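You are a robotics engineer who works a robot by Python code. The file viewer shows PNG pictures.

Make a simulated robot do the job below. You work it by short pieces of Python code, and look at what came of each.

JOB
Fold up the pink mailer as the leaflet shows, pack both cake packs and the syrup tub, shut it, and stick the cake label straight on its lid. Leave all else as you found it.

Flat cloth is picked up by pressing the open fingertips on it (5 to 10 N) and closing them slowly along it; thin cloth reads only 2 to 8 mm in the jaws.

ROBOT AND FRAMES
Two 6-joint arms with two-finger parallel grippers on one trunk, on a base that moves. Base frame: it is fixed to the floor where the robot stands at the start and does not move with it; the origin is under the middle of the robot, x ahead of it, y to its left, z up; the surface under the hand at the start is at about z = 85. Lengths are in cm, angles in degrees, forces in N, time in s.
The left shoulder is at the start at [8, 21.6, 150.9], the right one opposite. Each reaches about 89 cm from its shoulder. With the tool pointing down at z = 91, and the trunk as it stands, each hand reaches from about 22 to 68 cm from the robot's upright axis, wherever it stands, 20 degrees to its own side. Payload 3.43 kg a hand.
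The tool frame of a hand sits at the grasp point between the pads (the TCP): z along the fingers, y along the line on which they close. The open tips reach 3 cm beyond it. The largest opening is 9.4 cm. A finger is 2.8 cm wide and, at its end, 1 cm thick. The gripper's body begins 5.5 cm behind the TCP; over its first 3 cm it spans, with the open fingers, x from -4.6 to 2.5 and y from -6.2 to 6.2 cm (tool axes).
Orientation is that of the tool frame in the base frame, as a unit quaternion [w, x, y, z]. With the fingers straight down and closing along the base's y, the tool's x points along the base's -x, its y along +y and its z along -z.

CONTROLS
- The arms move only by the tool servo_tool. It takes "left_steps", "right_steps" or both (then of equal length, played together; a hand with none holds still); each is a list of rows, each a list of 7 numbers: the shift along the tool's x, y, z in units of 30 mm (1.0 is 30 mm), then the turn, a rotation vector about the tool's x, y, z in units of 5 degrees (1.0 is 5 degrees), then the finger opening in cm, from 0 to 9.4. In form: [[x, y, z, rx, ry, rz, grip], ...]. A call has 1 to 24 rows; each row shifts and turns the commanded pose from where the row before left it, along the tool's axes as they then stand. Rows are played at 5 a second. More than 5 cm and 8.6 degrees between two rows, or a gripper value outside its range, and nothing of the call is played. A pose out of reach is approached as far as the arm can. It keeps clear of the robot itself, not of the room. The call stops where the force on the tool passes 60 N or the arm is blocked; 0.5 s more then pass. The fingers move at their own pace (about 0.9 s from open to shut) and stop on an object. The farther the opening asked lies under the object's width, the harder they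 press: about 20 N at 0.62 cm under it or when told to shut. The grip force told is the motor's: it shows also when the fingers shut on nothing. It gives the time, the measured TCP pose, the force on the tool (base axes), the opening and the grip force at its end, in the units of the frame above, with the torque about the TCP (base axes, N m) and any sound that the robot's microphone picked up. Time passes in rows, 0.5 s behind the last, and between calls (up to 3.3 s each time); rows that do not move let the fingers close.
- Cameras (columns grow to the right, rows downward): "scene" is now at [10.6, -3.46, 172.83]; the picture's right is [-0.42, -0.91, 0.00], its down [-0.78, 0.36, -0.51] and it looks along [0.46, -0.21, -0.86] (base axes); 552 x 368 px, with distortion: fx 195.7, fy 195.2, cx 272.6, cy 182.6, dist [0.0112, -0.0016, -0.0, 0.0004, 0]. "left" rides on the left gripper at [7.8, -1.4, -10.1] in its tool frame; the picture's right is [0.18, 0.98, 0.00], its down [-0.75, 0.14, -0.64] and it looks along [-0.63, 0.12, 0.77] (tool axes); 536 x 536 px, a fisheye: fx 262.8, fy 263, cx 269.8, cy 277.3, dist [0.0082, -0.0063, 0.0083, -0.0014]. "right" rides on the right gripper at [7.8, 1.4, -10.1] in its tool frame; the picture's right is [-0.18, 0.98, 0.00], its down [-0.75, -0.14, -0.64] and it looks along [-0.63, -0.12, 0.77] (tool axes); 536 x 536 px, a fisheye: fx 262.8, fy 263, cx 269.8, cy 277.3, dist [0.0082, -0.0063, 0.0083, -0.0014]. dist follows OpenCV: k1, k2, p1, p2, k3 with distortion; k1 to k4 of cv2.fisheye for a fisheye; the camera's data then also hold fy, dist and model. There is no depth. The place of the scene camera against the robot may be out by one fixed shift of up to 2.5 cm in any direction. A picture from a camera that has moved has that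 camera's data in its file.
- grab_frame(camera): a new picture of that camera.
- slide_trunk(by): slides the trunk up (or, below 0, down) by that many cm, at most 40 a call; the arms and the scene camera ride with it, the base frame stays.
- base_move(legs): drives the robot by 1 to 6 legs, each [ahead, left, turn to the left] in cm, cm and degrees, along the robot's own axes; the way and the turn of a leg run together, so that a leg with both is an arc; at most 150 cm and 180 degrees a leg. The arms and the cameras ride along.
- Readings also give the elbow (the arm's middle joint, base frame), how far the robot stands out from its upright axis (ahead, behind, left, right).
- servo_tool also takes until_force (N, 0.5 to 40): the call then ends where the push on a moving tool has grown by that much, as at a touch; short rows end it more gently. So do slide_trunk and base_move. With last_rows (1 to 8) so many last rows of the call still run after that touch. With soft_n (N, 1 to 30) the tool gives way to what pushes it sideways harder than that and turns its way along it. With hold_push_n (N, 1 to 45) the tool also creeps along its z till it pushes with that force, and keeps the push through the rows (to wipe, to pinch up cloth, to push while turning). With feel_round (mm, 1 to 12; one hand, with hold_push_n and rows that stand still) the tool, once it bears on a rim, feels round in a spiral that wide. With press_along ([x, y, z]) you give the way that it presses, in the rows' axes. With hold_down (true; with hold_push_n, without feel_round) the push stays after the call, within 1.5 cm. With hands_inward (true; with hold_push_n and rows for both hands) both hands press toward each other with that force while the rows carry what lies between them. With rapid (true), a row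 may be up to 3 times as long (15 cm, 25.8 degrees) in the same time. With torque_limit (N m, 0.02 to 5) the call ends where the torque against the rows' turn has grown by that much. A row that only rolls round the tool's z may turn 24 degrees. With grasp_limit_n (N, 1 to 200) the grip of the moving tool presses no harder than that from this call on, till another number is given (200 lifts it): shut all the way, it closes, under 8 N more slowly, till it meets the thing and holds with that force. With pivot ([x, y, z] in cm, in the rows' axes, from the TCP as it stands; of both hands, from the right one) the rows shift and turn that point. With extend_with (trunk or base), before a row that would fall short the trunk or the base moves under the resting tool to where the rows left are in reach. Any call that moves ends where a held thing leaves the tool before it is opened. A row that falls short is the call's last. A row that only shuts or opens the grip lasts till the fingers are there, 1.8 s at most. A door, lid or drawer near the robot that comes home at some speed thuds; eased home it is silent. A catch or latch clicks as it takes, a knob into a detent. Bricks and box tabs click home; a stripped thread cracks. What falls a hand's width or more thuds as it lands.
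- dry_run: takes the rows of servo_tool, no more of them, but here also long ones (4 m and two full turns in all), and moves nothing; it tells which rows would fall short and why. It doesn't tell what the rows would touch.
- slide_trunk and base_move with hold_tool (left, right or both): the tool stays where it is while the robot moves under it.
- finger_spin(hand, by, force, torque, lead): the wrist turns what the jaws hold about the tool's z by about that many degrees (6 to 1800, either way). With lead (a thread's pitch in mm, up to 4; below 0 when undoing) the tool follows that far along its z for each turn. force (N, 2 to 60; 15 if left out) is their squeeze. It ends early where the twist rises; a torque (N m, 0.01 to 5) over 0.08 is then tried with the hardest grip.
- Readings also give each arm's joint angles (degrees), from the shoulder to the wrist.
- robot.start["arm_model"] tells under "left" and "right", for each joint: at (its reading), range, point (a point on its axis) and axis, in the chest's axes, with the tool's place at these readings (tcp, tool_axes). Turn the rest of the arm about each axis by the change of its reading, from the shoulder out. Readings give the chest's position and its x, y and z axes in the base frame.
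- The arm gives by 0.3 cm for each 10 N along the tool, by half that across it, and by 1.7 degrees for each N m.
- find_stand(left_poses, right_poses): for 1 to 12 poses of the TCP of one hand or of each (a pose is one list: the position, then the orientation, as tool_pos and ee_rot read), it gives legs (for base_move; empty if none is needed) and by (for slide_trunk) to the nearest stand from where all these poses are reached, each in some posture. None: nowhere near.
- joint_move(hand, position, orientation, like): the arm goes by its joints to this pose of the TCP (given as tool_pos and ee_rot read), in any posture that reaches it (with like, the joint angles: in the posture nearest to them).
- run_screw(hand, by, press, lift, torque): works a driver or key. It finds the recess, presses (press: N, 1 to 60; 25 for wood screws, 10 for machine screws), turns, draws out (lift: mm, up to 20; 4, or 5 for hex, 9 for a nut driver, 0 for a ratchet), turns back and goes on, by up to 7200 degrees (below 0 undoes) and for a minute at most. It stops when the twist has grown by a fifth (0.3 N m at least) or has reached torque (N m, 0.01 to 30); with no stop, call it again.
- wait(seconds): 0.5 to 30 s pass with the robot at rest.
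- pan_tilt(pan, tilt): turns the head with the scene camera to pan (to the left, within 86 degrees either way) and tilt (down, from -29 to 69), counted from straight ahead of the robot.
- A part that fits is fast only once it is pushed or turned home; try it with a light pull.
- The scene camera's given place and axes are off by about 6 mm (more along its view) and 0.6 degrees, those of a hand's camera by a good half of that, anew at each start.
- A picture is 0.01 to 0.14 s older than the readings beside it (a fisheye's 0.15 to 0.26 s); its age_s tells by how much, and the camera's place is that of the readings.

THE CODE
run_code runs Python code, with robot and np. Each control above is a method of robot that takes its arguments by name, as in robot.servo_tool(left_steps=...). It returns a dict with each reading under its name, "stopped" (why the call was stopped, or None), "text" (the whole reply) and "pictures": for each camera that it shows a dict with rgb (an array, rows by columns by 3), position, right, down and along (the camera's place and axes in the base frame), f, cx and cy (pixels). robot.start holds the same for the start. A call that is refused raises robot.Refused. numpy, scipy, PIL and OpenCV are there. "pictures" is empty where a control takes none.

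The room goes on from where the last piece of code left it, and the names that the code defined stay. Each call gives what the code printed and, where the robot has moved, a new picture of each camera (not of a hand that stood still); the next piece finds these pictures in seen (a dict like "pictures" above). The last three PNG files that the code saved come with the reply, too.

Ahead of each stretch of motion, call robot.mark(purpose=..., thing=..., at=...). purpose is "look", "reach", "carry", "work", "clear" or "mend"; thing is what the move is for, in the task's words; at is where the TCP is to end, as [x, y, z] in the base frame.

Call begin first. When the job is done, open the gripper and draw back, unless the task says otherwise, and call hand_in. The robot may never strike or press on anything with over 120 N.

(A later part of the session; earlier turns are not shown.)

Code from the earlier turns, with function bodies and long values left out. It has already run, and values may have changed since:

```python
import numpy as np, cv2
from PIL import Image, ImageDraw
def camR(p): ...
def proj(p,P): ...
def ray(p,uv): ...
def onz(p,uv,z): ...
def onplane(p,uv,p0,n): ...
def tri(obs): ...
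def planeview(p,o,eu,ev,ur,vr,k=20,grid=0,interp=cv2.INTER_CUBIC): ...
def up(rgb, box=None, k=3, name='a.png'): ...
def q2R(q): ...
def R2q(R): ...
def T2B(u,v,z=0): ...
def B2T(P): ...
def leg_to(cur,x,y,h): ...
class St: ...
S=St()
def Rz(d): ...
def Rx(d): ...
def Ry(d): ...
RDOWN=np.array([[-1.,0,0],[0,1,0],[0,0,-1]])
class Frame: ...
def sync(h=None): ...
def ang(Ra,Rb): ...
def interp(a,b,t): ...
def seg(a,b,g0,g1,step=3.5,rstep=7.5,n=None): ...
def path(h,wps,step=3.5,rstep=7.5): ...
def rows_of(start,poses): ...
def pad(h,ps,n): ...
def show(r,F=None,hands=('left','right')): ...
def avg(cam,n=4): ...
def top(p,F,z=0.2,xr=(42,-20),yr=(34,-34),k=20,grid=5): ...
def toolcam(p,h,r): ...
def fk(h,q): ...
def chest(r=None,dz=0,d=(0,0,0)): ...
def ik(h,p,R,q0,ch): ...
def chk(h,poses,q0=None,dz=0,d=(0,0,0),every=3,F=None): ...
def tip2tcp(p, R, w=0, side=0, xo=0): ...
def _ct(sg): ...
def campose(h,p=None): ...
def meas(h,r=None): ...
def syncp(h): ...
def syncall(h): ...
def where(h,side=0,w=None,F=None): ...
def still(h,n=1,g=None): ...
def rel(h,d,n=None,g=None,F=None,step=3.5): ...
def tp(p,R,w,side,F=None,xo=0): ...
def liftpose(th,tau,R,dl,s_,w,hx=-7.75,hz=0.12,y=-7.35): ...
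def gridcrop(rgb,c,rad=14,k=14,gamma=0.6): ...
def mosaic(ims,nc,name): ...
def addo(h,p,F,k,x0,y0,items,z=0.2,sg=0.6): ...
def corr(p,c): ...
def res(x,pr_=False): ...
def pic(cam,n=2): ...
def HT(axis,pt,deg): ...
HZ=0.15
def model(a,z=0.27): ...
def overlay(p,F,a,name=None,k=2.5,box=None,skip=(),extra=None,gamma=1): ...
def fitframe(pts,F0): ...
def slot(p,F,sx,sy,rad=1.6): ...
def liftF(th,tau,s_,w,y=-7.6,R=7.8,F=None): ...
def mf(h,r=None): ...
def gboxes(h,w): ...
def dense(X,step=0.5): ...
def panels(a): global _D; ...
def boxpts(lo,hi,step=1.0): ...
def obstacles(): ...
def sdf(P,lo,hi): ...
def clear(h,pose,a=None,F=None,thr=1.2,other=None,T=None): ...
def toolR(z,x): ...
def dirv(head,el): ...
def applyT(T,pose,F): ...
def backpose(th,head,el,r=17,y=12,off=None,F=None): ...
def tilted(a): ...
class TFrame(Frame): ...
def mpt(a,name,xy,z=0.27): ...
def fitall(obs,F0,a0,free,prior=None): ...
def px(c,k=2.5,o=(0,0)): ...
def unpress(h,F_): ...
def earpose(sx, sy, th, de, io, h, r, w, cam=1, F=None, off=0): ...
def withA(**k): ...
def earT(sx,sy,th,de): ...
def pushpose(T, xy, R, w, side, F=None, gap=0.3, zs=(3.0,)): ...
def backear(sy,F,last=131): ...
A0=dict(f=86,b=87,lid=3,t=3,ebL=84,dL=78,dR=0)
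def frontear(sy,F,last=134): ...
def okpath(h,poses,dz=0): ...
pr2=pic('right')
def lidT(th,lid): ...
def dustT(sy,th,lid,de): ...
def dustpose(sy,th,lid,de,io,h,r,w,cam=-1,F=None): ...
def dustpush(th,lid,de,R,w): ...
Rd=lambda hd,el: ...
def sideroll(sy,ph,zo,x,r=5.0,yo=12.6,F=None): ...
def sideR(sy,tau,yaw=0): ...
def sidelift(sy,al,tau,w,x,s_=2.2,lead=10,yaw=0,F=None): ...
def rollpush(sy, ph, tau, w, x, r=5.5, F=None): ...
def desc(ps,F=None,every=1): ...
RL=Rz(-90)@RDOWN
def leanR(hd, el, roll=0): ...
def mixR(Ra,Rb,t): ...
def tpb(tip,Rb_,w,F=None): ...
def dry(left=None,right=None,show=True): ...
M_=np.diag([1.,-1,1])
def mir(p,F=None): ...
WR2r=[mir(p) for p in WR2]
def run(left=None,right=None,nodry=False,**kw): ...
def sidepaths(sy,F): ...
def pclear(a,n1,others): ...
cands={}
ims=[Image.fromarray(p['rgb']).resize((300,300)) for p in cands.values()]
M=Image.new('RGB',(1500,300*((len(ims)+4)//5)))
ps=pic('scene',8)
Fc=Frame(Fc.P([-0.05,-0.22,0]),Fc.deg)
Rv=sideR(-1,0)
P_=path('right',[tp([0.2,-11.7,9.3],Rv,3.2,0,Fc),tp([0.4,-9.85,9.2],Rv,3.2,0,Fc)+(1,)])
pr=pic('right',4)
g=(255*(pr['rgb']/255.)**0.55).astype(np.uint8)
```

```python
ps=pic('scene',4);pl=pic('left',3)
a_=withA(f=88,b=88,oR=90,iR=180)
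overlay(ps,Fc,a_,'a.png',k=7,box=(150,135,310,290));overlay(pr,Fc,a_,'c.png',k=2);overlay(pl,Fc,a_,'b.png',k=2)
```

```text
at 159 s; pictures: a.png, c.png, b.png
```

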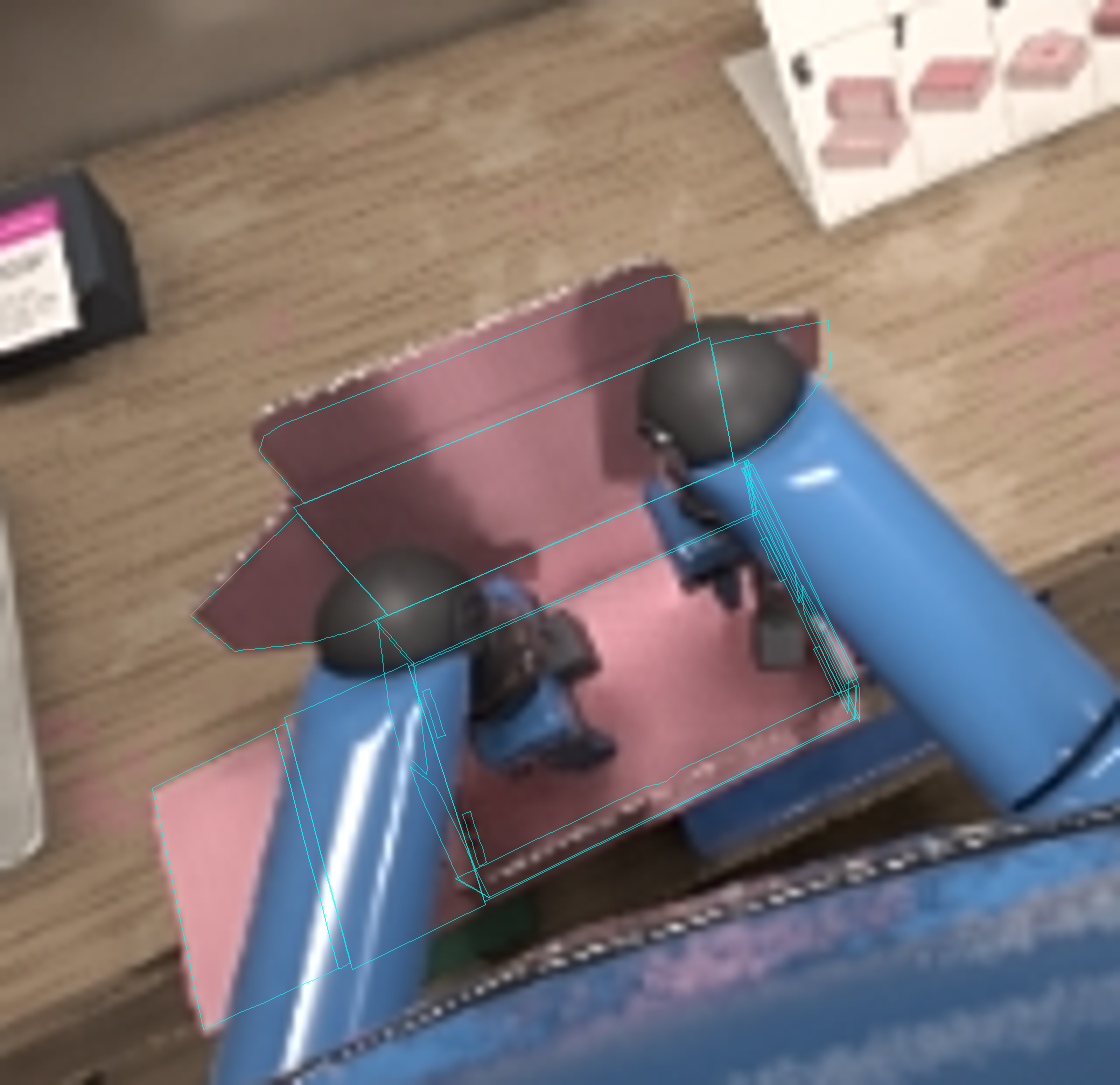

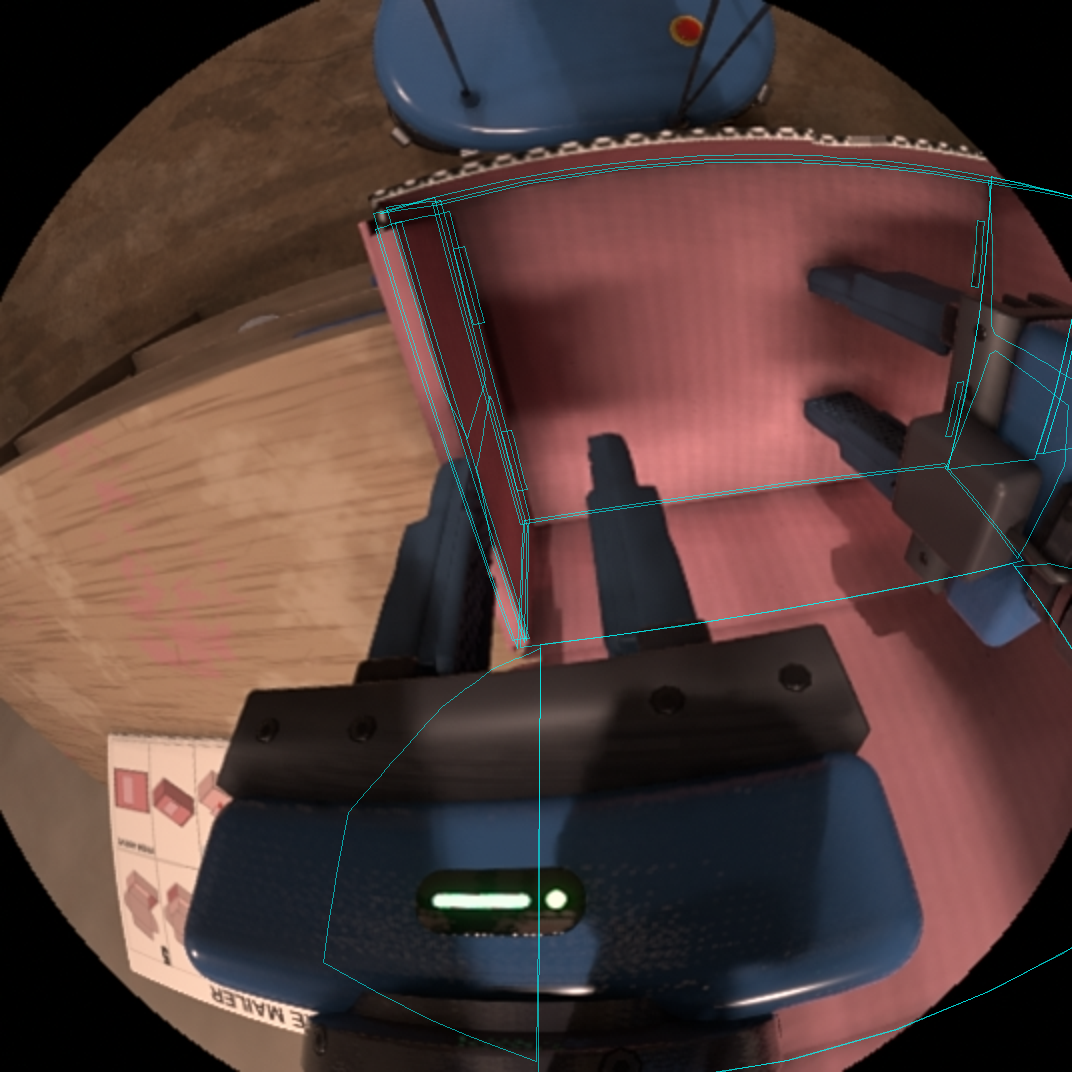

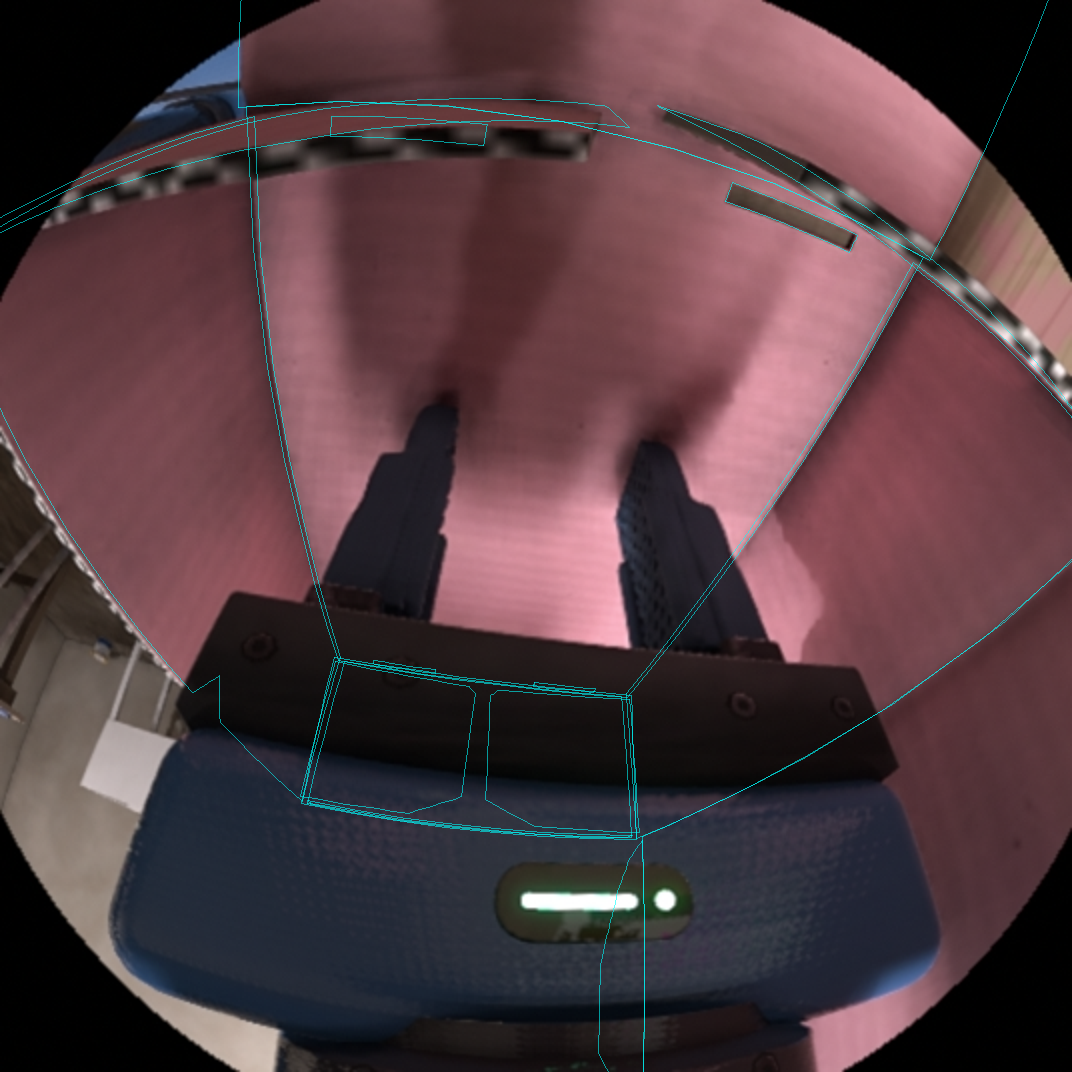

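```python
A0.update(oR=89.5,iR=179.5,f=85.5,b=86.3)
holdR=tp([0.6,-4.7,0.3],RDOWN,4,0,Fc)
def dustpush2(sy,th,lid,de,R,h=7.0,r=4.6,w=0,F=None):
    T=dustT(sy,th,lid,de);n=-T[:3,2];P=T[:3,:3]@np.array([15.7+h,sy*(11.15+r),HZ+0.3])+T[:3,3]
    C=np.array([[x,y,3.0] for x in (-1.4,1.4) for y in (-1-w/2,1+w/2)])@R.T
    d=C@n;wt=np.exp((d-d.max())/0.25);c=(C*wt[:,None]).sum(0)/wt.sum();c=c+n*(d.max()-c@n)
    return (F or Fc).pose(P-c,R)+(w,)
sv=dict(S.cmd)
unpress('left',36);syncall('right')
for roll in (0,20,-20):
    Rp=leanR(-38,52,roll);print(roll,Rp[:,0].round(2))
Rp=leanR(-38,52,0)
DP=[(th,lid,de,dustpush2(1,th,lid,de,Rp)) for th,lid,de in ((86.3,1.5,26),(86,1,10),(85,-1,-8),(84.5,-2,-23))]
L1=path('left',[tp([-0.2,4.2,4],Rx(-13)@RL,3,0,Fc),tp([-0.5,7.5,10],leanR(-78,70),1,0,Fc),tp([1.5,13,13.5],leanR(-52,58),0,0,Fc),DP[0][3]])
R1=path('right',[tp([0.6,-9.3,9.2],RDOWN,3.2,0,Fc)+(1,),tp([0.6,-8.3,9.4],RDOWN,3.6,0,Fc)+(2,),tp([0.6,-5.8,7],RDOWN,4,0,Fc)+(2,),tp([0.6,-4.7,0.75],RDOWN,4,0,Fc)+(3,)])
n=max(len(L1),len(R1));R1=pad('right',R1,n)
for i,(p,q_) in enumerate(zip(L1,R1)): print(i,Fc.inv(p[0]+3*p[1][:,2]).round(1),clear('left',p,A0,Fc,1.5,other=q_),clear('right',q_,A0,Fc,1.0))
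for th,lid,de,p in DP: print(de,Fc.inv(p[0]+3*p[1][:,2]).round(1),clear('left',p,withA(b=th,lid=lid,dL=min(de,14)),Fc,2,other=holdR))
q=chk('left',L1+[x[3] for x in DP]);t=dry(left=L1+[x[3] for x in DP],right=R1)
```

```text
0 [-0.62  0.49 -0.62]
20 [-0.37  0.73 -0.58]
-20 [-0.79  0.19 -0.58]
0 [-0.   3.5  1.5] ['table:f- 1.3', 'base:f- 0.9'] ['rR:f- 1.0', 'iR:f- 1.0']
1 [-0.2  4.2  4. ] [] []
2 [-0.4  5.8  7. ] [] []
3 [-0.5  7.5 10. ] [] []
4 [-0.   8.8 10.9] [] []
5 [ 0.5 10.2 11.7] [] []
6 [ 1.  11.6 12.6] [] []
7 [ 1.5 13.  13.5] [] ['table:f+ 0.8', 'base:f+ 0.4']
8 [ 2.6 13.7 13.8] [] ['table:f+ 0.8', 'base:f+ 0.4']
9 [ 3.7 14.3 14. ] [] ['table:f+ 0.8', 'base:f+ 0.4']
10 [ 4.8 15.  14.3] ['dL:f+ 1.1'] ['table:f+ 0.8', 'base:f+ 0.4']
26 [ 4.8 15.  14.3] ['dL:f+ 1.1']
10 [ 6.1 15.5 14.2] ['dL:f+ 0.3']
-8 [ 8.1 15.7 14.1] ['dL:f+ 0.3']
-23 [ 9.6 15.6 13.9] ['dL:f+ 0.2']
0 [-25.  -5.  97.  11. -86. -64.] e0.00 mg29 dq2 elb [-29.  23.  27.] wr [-0.  9. 24.] 
3 [-15. -12. 117.  18. -95. -59.] e0.00 mg20 dq7 elb [-33.  24.  27.] wr [-2. 15. 32.] 
6 [ -3. -18. 124.  23. -88. -52.] e0.00 mg23 dq4 elb [-37.  23.  28.] wr [-5. 21. 33.] 
9 [  3. -20. 125.  25. -79. -44.] e0.00 mg22 dq3 elb [-38.  23.  28.] wr [-6. 24. 33.] 
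12 [  5. -18. 123.  25. -76. -42.] e0.00 mg24 dq2 elb [-37.  22.  28.] wr [-5. 24. 33.] 
14 [  5. -13. 118.  25. -76. -41.] e0.00 mg29 dq2 elb [-33.  23.  28.] wr [-2. 25. 32.] 
every row is in reach
at 159 s; pictures: scene
```

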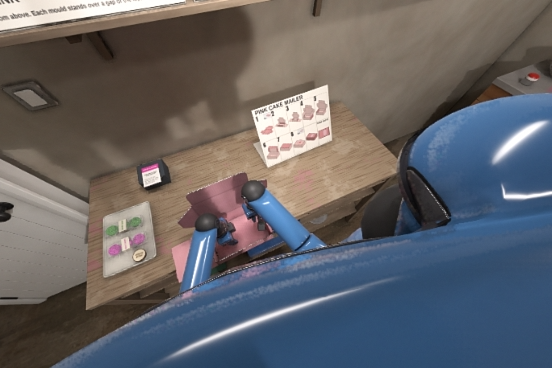

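```python
robot.mark(purpose='reach',thing='pink mailer (floor to hold, left dust flap)',at=[float(x) for x in L1[-1][0]])
r=run(left=L1,right=R1,quiet=True)
robot.mark(purpose='work',thing='pink mailer (hold floor down)',at=[float(x) for x in holdR[0]])
r=run(right=still('right',5),hold_push_n=32,hold_down=True)
print(where('left'),where('right'))
syncp('left')
P_=path('left',[x[3] for x in DP[1:]],step=1.2)
robot.mark(purpose='mend',thing='pink mailer (left dust flap back flat)',at=[float(x) for x in P_[-1][0]])
r=run(left=P_+[P_[-1]]*2,until_force=8)
print(where('left'),mf('left'))
ps=pic('scene');pl=pic('left');a_=withA(b=85,lid=-2,dL=-23)
overlay(ps,Fc,a_,'a.png',k=7,box=(150,135,310,290));overlay(pl,Fc,a_,'b.png',k=2)
```

```text
t 163.5 stopped: None
  right pos [ 0.3 -4.6  3.3] z [ 0.  0. -1.] y [-0.  1.  0.] F [-3.6 -5.7 33.9] M [-0.18  0.15  0.  ] w 3.94 gf 0.2 err [-0.3   0.1  -0.45] 0.2 q [-29.2, -2.7, 0.0, 92.8, 0.1, -90.2, 27.8]
  > right joints allow a turn about the tool's z of: [140.0, -200.0]
[ 4.45 15.22 14.18] [ 0.32 -4.6   0.15]
t 166.9 stopped: None
  left pos [ 8.36 16.68 16.21] z [ 0.48 -0.38 -0.79] y [0.62 0.78 0.  ] F [-1.  -0.3  0.8] M [-0.01 -0.06 -0.03] w 0.0 gf 14.5 err [ 0.24 -0.06 -0.06] 0.4 q [5.3, -12.9, 0.0, 118.0, 25.2, -76.6, -42.0]
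  > left joints allow a turn about the tool's z of: [130.0, -210.0]
[ 9.8  15.63 13.89] [-0.83 -0.09  0.75]
at 167 s; pictures: scene, right, left, a.png, b.png
```

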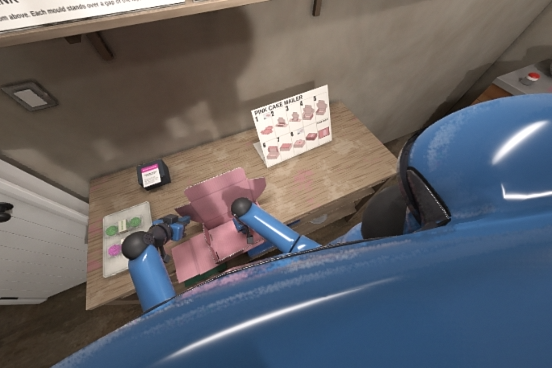

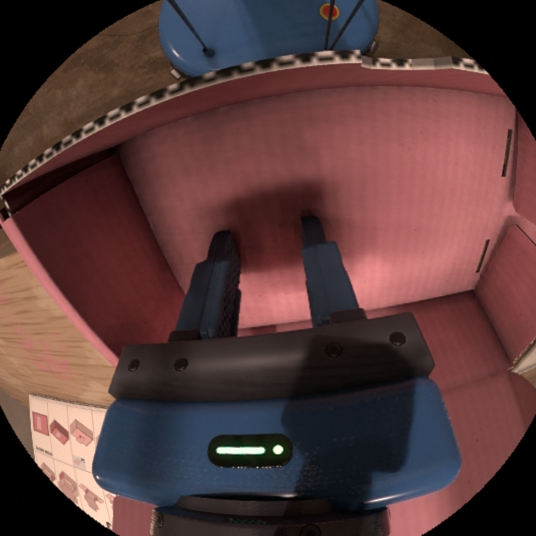

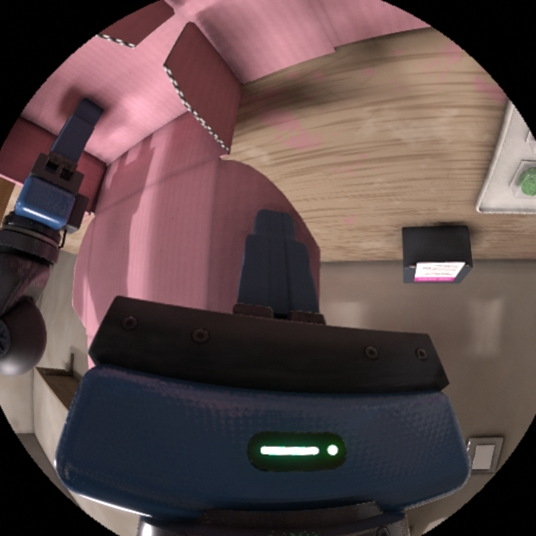

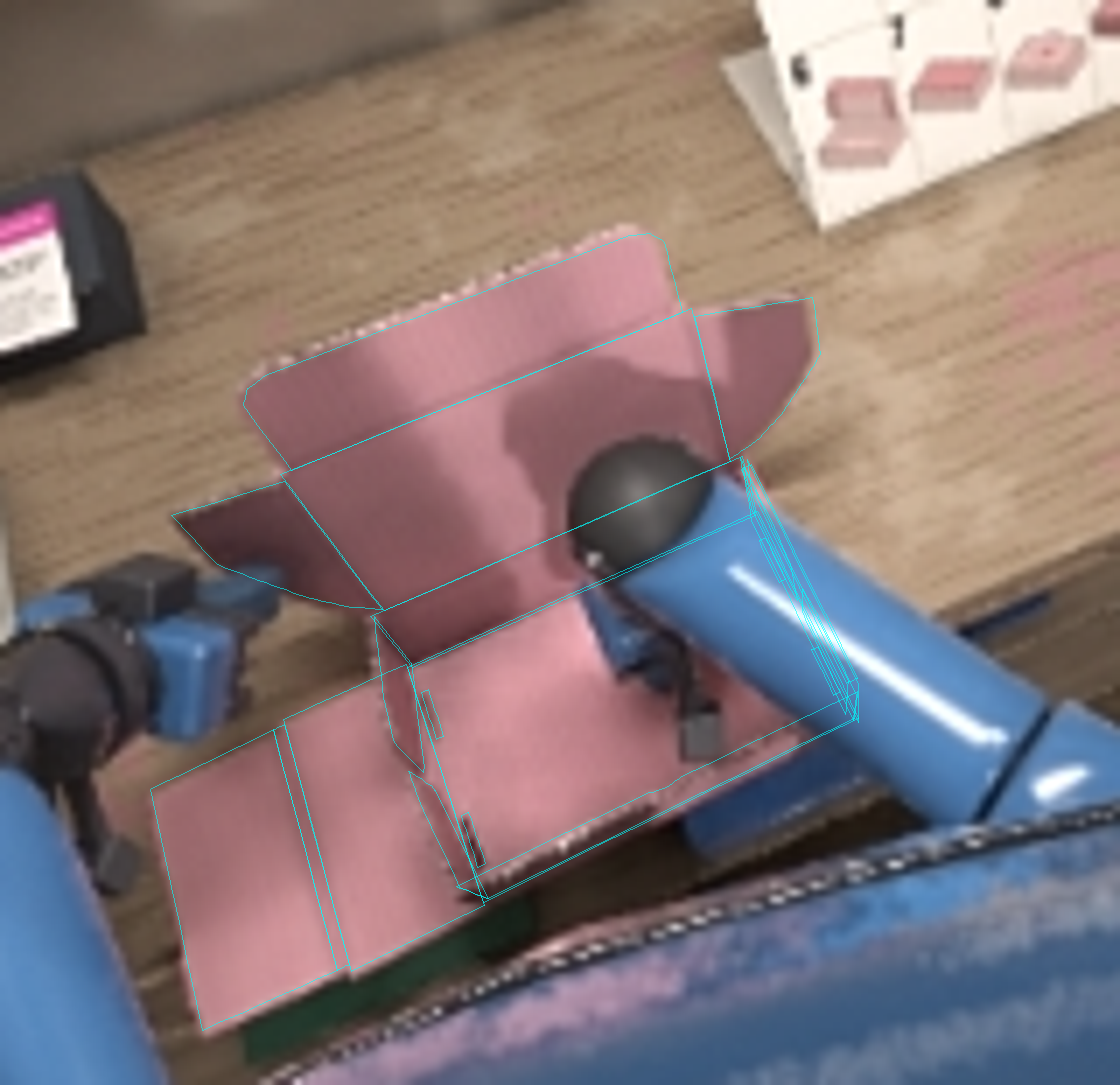

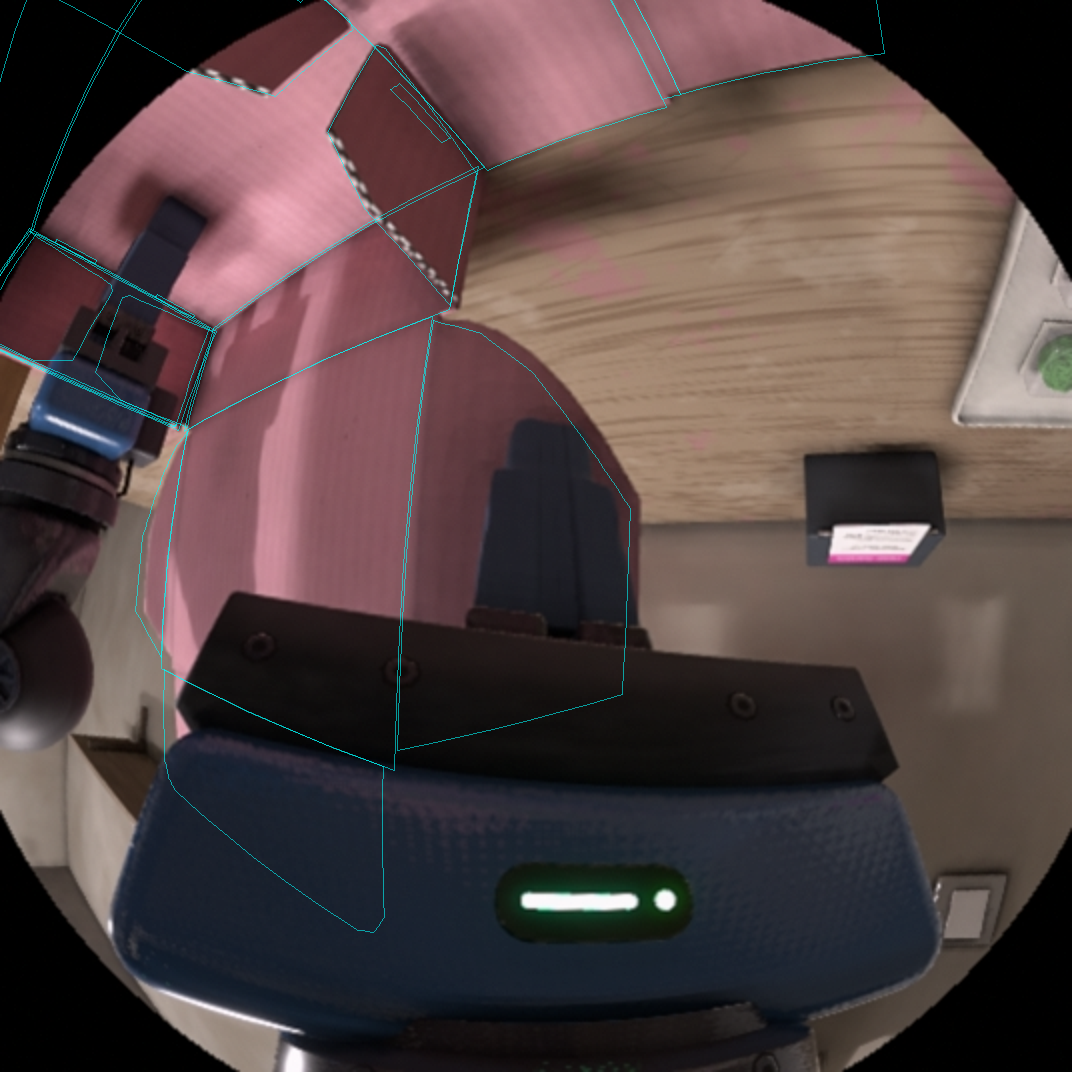

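```python
KEEP={'disp1':pl}
SLl=sidepaths(1,Fc);R0=Fc.R.T@SLl[0][2][1];Ra=S.cmd['left'][1];Rb=SLl[0][2][1]
T4=path('left',[tpb([5.5,17.5,12.8],mixR(Ra,Rb,0.1),0),tpb([-1.5,25,7.5],mixR(Ra,Rb,0.62),0),tpb([-6.6,31,2.3],mixR(Ra,Rb,0.95),0),tp([-6.8,31,-1.8],R0,0,0,Fc),tp([-6.6,28.7,-2.9],R0,0,0,Fc)],step=3.2)
for i,p in enumerate(T4): print(i,Fc.inv(p[0]+3*p[1][:,2]).round(1),clear('left',p,withA(dL=0),Fc,1.5))
for al,lead,p in SLl: print(al,Fc.inv(p[0]+3*p[1][:,2]).round(1),clear('left',p,withA(oL=al,iL=lead,dL=0),Fc,1.5,other=holdR))
q=chk('left',T4+[x[2] for x in SLl],every=3)
t=dry(left=T4+[x[2] for x in SLl])
if 'every row' in t:
    robot.mark(purpose='reach',thing='pink mailer (left side panel)',at=[float(x) for x in T4[-1][0]])
    r=run(left=T4+[T4[-1]])
    print(where('left'))
    ps=pic('scene');pl=pic('left');a_=withA(dL=-4)
    overlay(ps,Fc,a_,'a.png',k=7,box=(150,135,310,290));overlay(pl,Fc,a_,'b.png',k=2)
```

```text
0 [ 7.5 16.6 13.3] ['dL:f+ -0.3']
1 [ 5.5 17.5 12.8] ['dL:f+ 1.5']
2 [ 4.1 19.  11.7] []
3 [ 2.7 20.5 10.7] []
4 [ 1.3 22.   9.6] []
5 [-0.1 23.5  8.5] []
6 [-1.5 25.   7.5] []
7 [-2.8 26.5  6.2] []
8 [-4.1 28.   4.9] []
9 [-5.3 29.5  3.6] []
10 [-6.6 31.   2.3] []
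11 [-6.7 31.   0.2] ['iL:f- 1.5']
12 [-6.8 31.  -1.8] []
13 [-6.6 28.7 -2.9] ['iL:f-u 0.5']
0 [-6.6 27.8 -2.5] ['iL:f- -0.1']
7 [-6.5 27.7  0.1] ['iL:f- -0.0']
17 [-5.6 27.   3.2] ['iL:f- -0.0']
28 [-4.4 25.7  6.1] ['iL:f- 0.1']
39 [-3.4 24.9  7.9] ['iL:f- 0.1']
51 [-2.4 23.6  9.6] ['iL:f- 0.1']
63 [-1.7 22.  10.8] ['iL:f- 0.2']
76 [-1.4 19.4 11.6] ['iL:f- 0.2']
87 [-1.1 16.6 11.9] ['iL:f- 0.2']
0 [  8. -16. 120.  27. -78. -41.] e0.00 mg27 dq3 elb [-35.  22.  28.] wr [-4. 26. 32.] 
3 [ 21. -19. 119.  32. -84. -37.] e0.00 mg28 dq5 elb [-37.  20.  28.] wr [-7. 30. 30.] 
6 [ 36. -18. 112.  36. -94. -32.] e0.00 mg21 dq5 elb [-35.  18.  28.] wr [-9. 37. 27.] 
9 [  51.  -14.  101.   36. -101.  -31.] e0.00 mg14 dq5 elb [-32.  19.  28.] wr [-12.  42.  22.] 
12 [ 56. -10.  86.  34. -98. -32.] e0.00 mg17 dq5 elb [-30.  20.  27.] wr [-13.  45.  16.] 
15 [ 48. -14.  94.  34. -98. -27.] e0.00 mg17 dq7 elb [-32.  19.  28.] wr [-12.  41.  19.] 
18 [  31.  -13.  111.   29. -108.  -16.] e0.00 mg7 dq4 elb [-32.  20.  28.] wr [-5. 37. 28.] 
21 [  17.  -12.  117.   29. -110.   -4.] e0.00 mg5 dq5 elb [-32.  22.  27.] wr [-2. 30. 32.] 
22 [  12.  -11.  117.   30. -109.   -1.] e0.00 mg6 dq5 elb [-32.  22.  27.] wr [-1. 28. 32.] 
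left hand would fall short: row 6, 7, 8, 9, 10, 11 (row 6: the arm would meet the robot's body; short by 1.0 cm and 3.0 degrees; another posture of the arm reaches the last pose; with extend_with the robot looks for a place from which the rows are in reach)
at 167 s; pictures: scene
```

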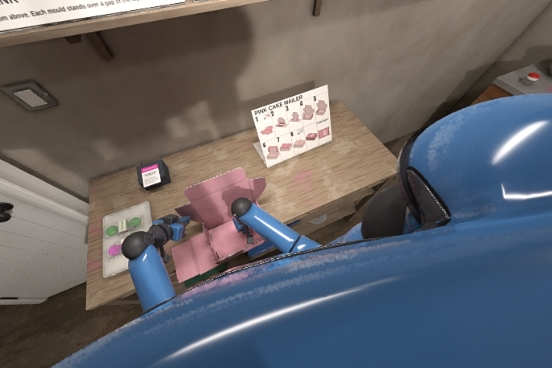

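```python
def sidepathsL(F):
    L=[]
    for al,lead,tau,w,x,yaw in [(0,0,39,0,-5.6,21),(7,5,37,0,-5.4,17),(17,9,34,0,-4.5,11),(28,10,31,0,-3.4,7),(39,8,29,2,-2.5,5),(51,6,28,4,-1.7,4),(63,5,28,6,-1.2,3),(76,5,28,7,-1.0,2),(87,6,29,7,-0.8,1)]:
        L.append((al,lead,sidelift(1,al,tau,w,x,2.2,lead,yaw,F)))
    return L
SLl=sidepathsL(Fc);R0=Fc.R.T@SLl[0][2][1]
T4=path('left',[tpb([6,17.5,12.8],mixR(Ra,Fc.R@sideR(1,33,12),0.12),0),tp([0,25,7.5],mixR(Fc.R.T@Ra,sideR(1,33,10),0.7),0,0,Fc),tp([-5.6,31,2.3],sideR(1,37,17),0,0,Fc),tp([-6.0,31,-1.8],R0,0,0,Fc),tp([-5.9,28.8,-2.9],R0,0,0,Fc)],step=3.2)
for i,p in enumerate(T4): print(i,Fc.inv(p[0]+3*p[1][:,2]).round(1),clear('left',p,withA(dL=0),Fc,1.5))
for al,lead,p in SLl: print(al,Fc.inv(p[0]+3*p[1][:,2]).round(1),clear('left',p,withA(oL=al,iL=lead,dL=0),Fc,1.5,other=holdR))
q=chk('left',T4+[x[2] for x in SLl],every=2)
t=dry(left=T4+[x[2] for x in SLl])
```

```text
0 [ 7.8 16.6 13.3] ['dL:f+ -0.4']
1 [ 6.  17.5 12.8] ['dL:f+ 1.0']
2 [ 4.8 19.  11.7] []
3 [ 3.6 20.5 10.6] []
4 [ 2.4 22.   9.6] []
5 [ 1.2 23.5  8.5] []
6 [ 0.  25.   7.5] []
7 [-1.4 26.5  6.2] []
8 [-2.8 28.   4.9] []
9 [-4.2 29.5  3.6] []
10 [-5.6 31.   2.3] []
11 [-5.8 31.   0.2] ['iL:f- 1.5']
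12 [-6.  31.  -1.8] []
13 [-5.9 28.8 -2.9] ['iL:f-u 0.3']
0 [-5.9 27.8 -2.5] ['iL:f- -0.2']
7 [-5.6 27.7  0.1] ['iL:f- -0.2']
17 [-4.7 27.   3.3] ['iL:f- -0.0']
28 [-3.5 25.7  6.2] ['iL:f- 0.1']
39 [-2.7 25.   8. ] ['iL:f- 0.1']
51 [-1.9 23.6  9.6] ['iL:f- 0.1']
63 [-1.4 21.9 10.8] ['iL:f- 0.2']
76 [-1.1 19.4 11.6] ['iL:f- 0.2']
87 [-0.9 16.6 11.9] ['iL:f- 0.2']
0 [  7. -15. 120.  26. -78. -41.] e0.00 mg27 dq2 elb [-35.  22.  28.] wr [-3. 25. 32.] 
2 [ 14. -17. 119.  28. -84. -38.] e0.00 mg28 dq4 elb [-35.  21.  28.] wr [-4. 28. 31.] 
4 [ 22. -15. 115.  30. -92. -33.] e0.00 mg23 dq4 elb [-34.  20.  28.] wr [-5. 32. 30.] 
6 [ 30. -13. 110.  31. -99. -29.] e0.00 mg16 dq4 elb [-33.  20.  28.] wr [-5. 36. 28.] 
8 [  40.  -12.  103.   32. -102.  -29.] e0.00 mg13 dq5 elb [-32.  20.  27.] wr [-7. 40. 24.] 
10 [  50.   -9.   95.   32. -105.  -29.] e0.00 mg10 dq5 elb [-30.  21.  27.] wr [-10.  45.  21.] 
12 [ 53.  -9.  85.  33. -98. -32.] e0.00 mg17 dq5 elb [-30.  21.  27.] wr [-11.  45.  16.] 
14 [ 48. -12.  87.  34. -94. -30.] e0.00 mg21 dq2 elb [-31.  20.  27.] wr [-11.  42.  16.] 
16 [  40.  -12.  100.   31. -103.  -24.] e0.00 mg12 dq7 elb [-32.  20.  27.] wr [-7. 40. 23.] 
18 [  30.  -11.  110.   28. -109.  -17.] e0.00 mg6 dq4 elb [-32.  21.  27.] wr [-4. 36. 29.] 
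20 [  22.  -10.  115.   29. -111.   -9.] e0.00 mg4 dq4 elb [-32.  22.  27.] wr [-2. 33. 32.] 
22 [  12.  -11.  117.   30. -109.   -1.] e0.00 mg6 dq5 elb [-32.  22.  27.] wr [-1. 28. 32.] 
every row is in reach
at 167 s; pictures: scene
```

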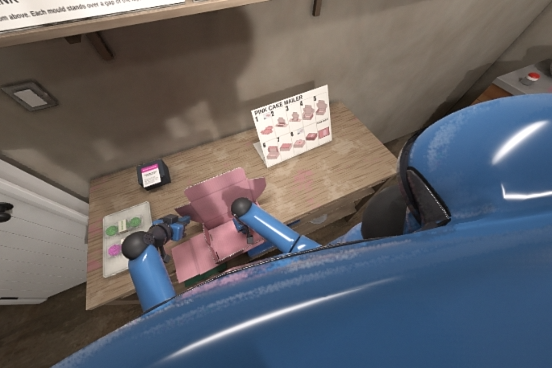

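```python
robot.mark(purpose='reach',thing='pink mailer (left side panel)',at=[float(x) for x in T4[-1][0]])
r=run(left=T4+[T4[-1]])
print(where('left'))
ps=pic('scene');pl=pic('left');a_=withA(dL=-4)
overlay(ps,Fc,a_,'a.png',k=7,box=(150,135,310,290));overlay(pl,Fc,a_,'b.png',k=2)
```

```text
t 170.5 stopped: None
  left pos [-6.44 30.49 -0.46] z [ 0.22 -0.59 -0.78] y [-0.28  0.73 -0.63] F [-0.1  0.1 -1. ] M [ 0.02 -0.   -0.02] w 0.0 gf 14.5 err [ 0.14 -0.07  0.11] 0.4 q [49.6, -10.6, 0.0, 85.3, 33.6, -94.4, -30.7]
  > left joints allow a turn about the tool's z of: [140.0, -200.0]
[-5.72 28.76 -2.76]
at 171 s; pictures: scene, left, a.png, b.png
```

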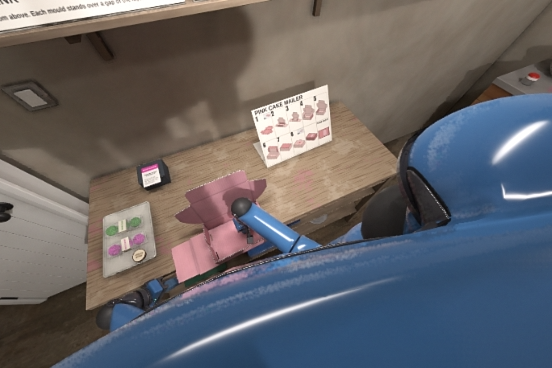

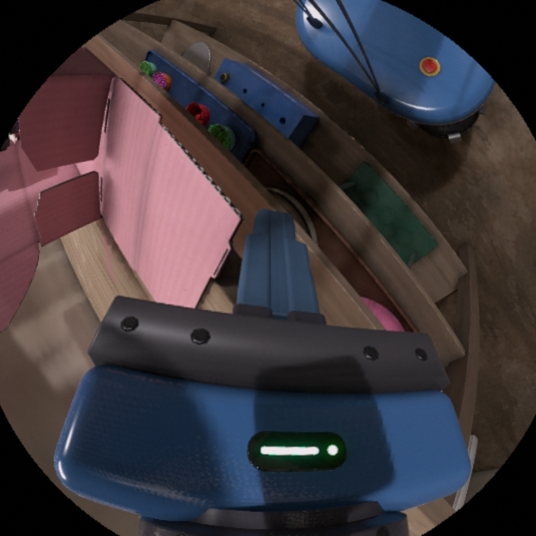

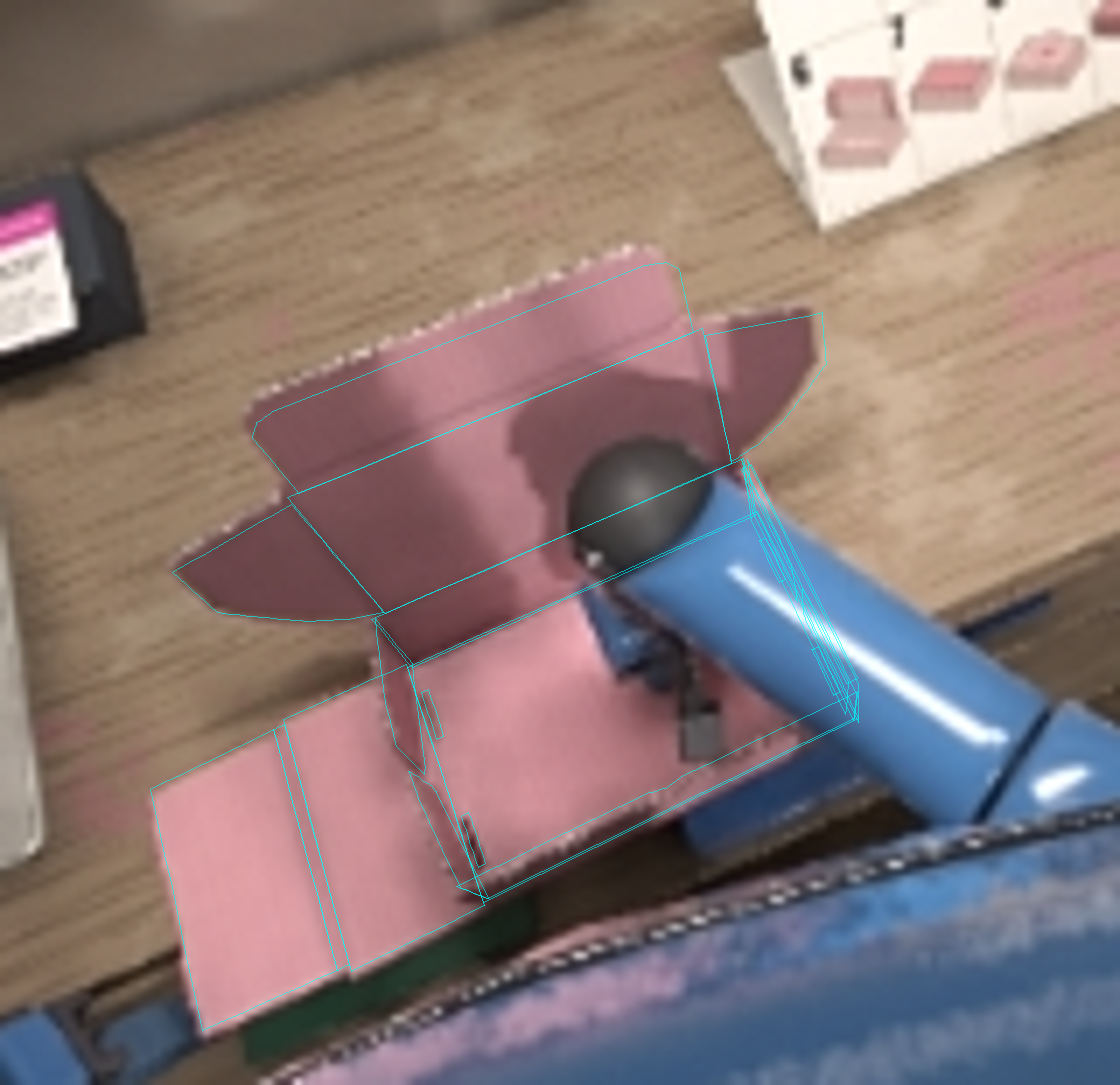

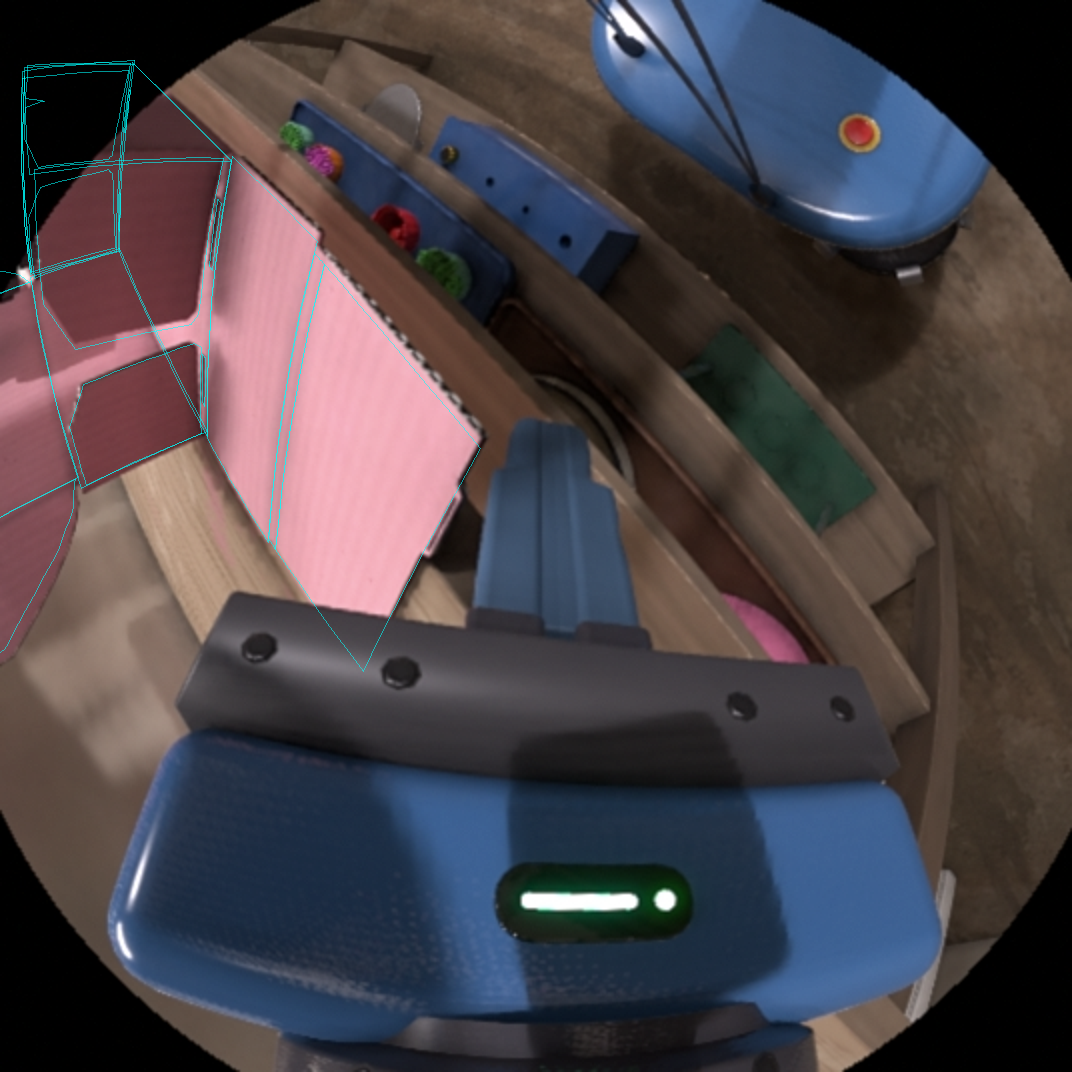

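```python
A0.update(dL=-3,lid=0,b=86)
syncp('left')
WRl=[rollpush(1,ph,tau,7,-0.8,5.5,Fc) for ph,tau in ((25,30),(40,31),(55,32),(70,33),(82,33))]
WR2l=[]
for p in WR2r[:4]:
    Fo=Frame(Fc.P([0.05,0.22,0]),Fc.deg)
    tip=Fo.inv(p[0]+3*p[1][:,2]);R=M_@Fo.R.T@p[1]@M_
    WR2l.append(tp([-0.6,-tip[1],tip[2]],R,p[2],0,Fc))
desc(WR2l)
for p,ph in zip(WRl+WR2l,(25,40,55,70,82,92,105,120,135)): print(ph,clear('left',p,withA(oL=90,iL=ph,ebL=90,efL=90),Fc,1.0,other=holdR),clear('right',holdR,withA(oL=90,iL=ph,ebL=90,efL=90),Fc,2.5))
P_=path('left',[x[2] for x in SLl]+WRl[:2],step=2.0)
robot.mark(purpose='work',thing='pink mailer (raise left side wall)',at=[float(x) for x in P_[-1][0]])
r=run(left=P_+[P_[-1]],until_force=12)
print(where('left'))
ps=pic('scene');pl=pic('left');a_=withA(oL=90,iL=40,ebL=90,efL=90)
overlay(ps,Fc,a_,'a.png',k=7,box=(150,135,310,290));overlay(pl,Fc,a_,'b.png',k=2)
```

```text
0 tip [-0.6  9.6  6.9] z [ 0.   -0.48 -0.88] x [-1. -0.  0.] w 6.9
1 tip [-0.6  9.6  5.9] z [-0.   -0.43 -0.9 ] x [-1. -0.  0.] w 6.6
2 tip [-0.6  9.8  4.9] z [ 0.   -0.35 -0.94] x [-1. -0.  0.] w 6.0
3 tip [-0.6 10.2  4.1] z [ 0.   -0.25 -0.97] x [-1. -0.  0.] w 5.1
25 ['iL:f- 0.2'] ['table:f+ 0.3', 'base:f+ -0.0', 'efR:body 1.6', 'ebR:body 1.2', 'oR:body 1.3', 'rR:body 0.8', 'iR:body 0.8']
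40 ['iL:f- 0.1'] ['table:f+ 0.3', 'base:f+ -0.0', 'efR:body 1.6', 'ebR:body 1.2', 'oR:body 1.3', 'rR:body 0.8', 'iR:body 0.8']
55 ['iL:f- 0.0'] ['table:f+ 0.3', 'base:f+ -0.0', 'efR:body 1.6', 'ebR:body 1.2', 'oR:body 1.3', 'rR:body 0.8', 'iR:body 0.8']
70 ['efL:f+ 0.9', 'ebL:f+ 0.9', 'oL:f+ 0.6', 'iL:f- 0.0'] ['table:f+ 0.3', 'base:f+ -0.0', 'efR:body 1.6', 'ebR:body 1.2', 'oR:body 1.3', 'rR:body 0.8', 'iR:body 0.8']
82 ['efL:f+ 0.4', 'ebL:f+ 0.4', 'oL:f+ 0.1', 'iL:f- 0.0'] ['table:f+ 0.3', 'base:f+ -0.0', 'efR:body 1.6', 'ebR:body 1.2', 'oR:body 1.3', 'rR:body 0.8', 'iR:body 0.8']
92 ['efL:f+ 0.5', 'ebL:f+ 0.5', 'oL:f+ 0.3', 'iL:f- 0.0'] ['table:f+ 0.3', 'base:f+ -0.0', 'iL:body 2.5', 'efR:body 1.6', 'ebR:body 1.2', 'oR:body 1.3', 'rR:body 0.8', 'iR:body 0.8']
105 ['efL:f+ 0.5', 'ebL:f+ 0.5', 'oL:f+ 0.3', 'iL:f- 0.0'] ['table:f+ 0.3', 'base:f+ -0.0', 'efR:body 1.6', 'ebR:body 1.2', 'oR:body 1.3', 'rR:body 0.8', 'iR:body 0.8']
120 ['efL:f+ 0.5', 'ebL:f+ 0.5', 'oL:f+ 0.3', 'iL:f- 0.1'] ['table:f+ 0.3', 'base:f+ -0.0', 'efR:body 1.6', 'ebR:body 1.2', 'oR:body 1.3', 'rR:body 0.8', 'iR:body 0.8']
135 ['efL:f+ 0.5', 'ebL:f+ 0.5', 'oL:f+ 0.3', 'iL:f- 0.1'] ['table:f+ 0.3', 'base:f+ -0.0', 'efR:body 1.6', 'ebR:body 1.2', 'oR:body 1.3', 'rR:body 0.8', 'iR:body 0.8']
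t 181.8 stopped: None
  left pos [-0.96 14.01 13.07] z [-0.   -0.51 -0.86] y [-0.    0.86 -0.51] F [0.4 2.2 0.1] M [ 0.01 -0.03  0.02] w 6.92 gf 0.1 err [-0.16 -0.05 -0.23] 0.4 q [5.0, -12.1, 0.0, 114.4, 31.4, -102.6, 3.3]
  > left joints allow a turn about the tool's z of: [170.0, -160.0]
[-0.95 12.49 10.43]
at 182 s; pictures: scene, left, a.png, b.png
```

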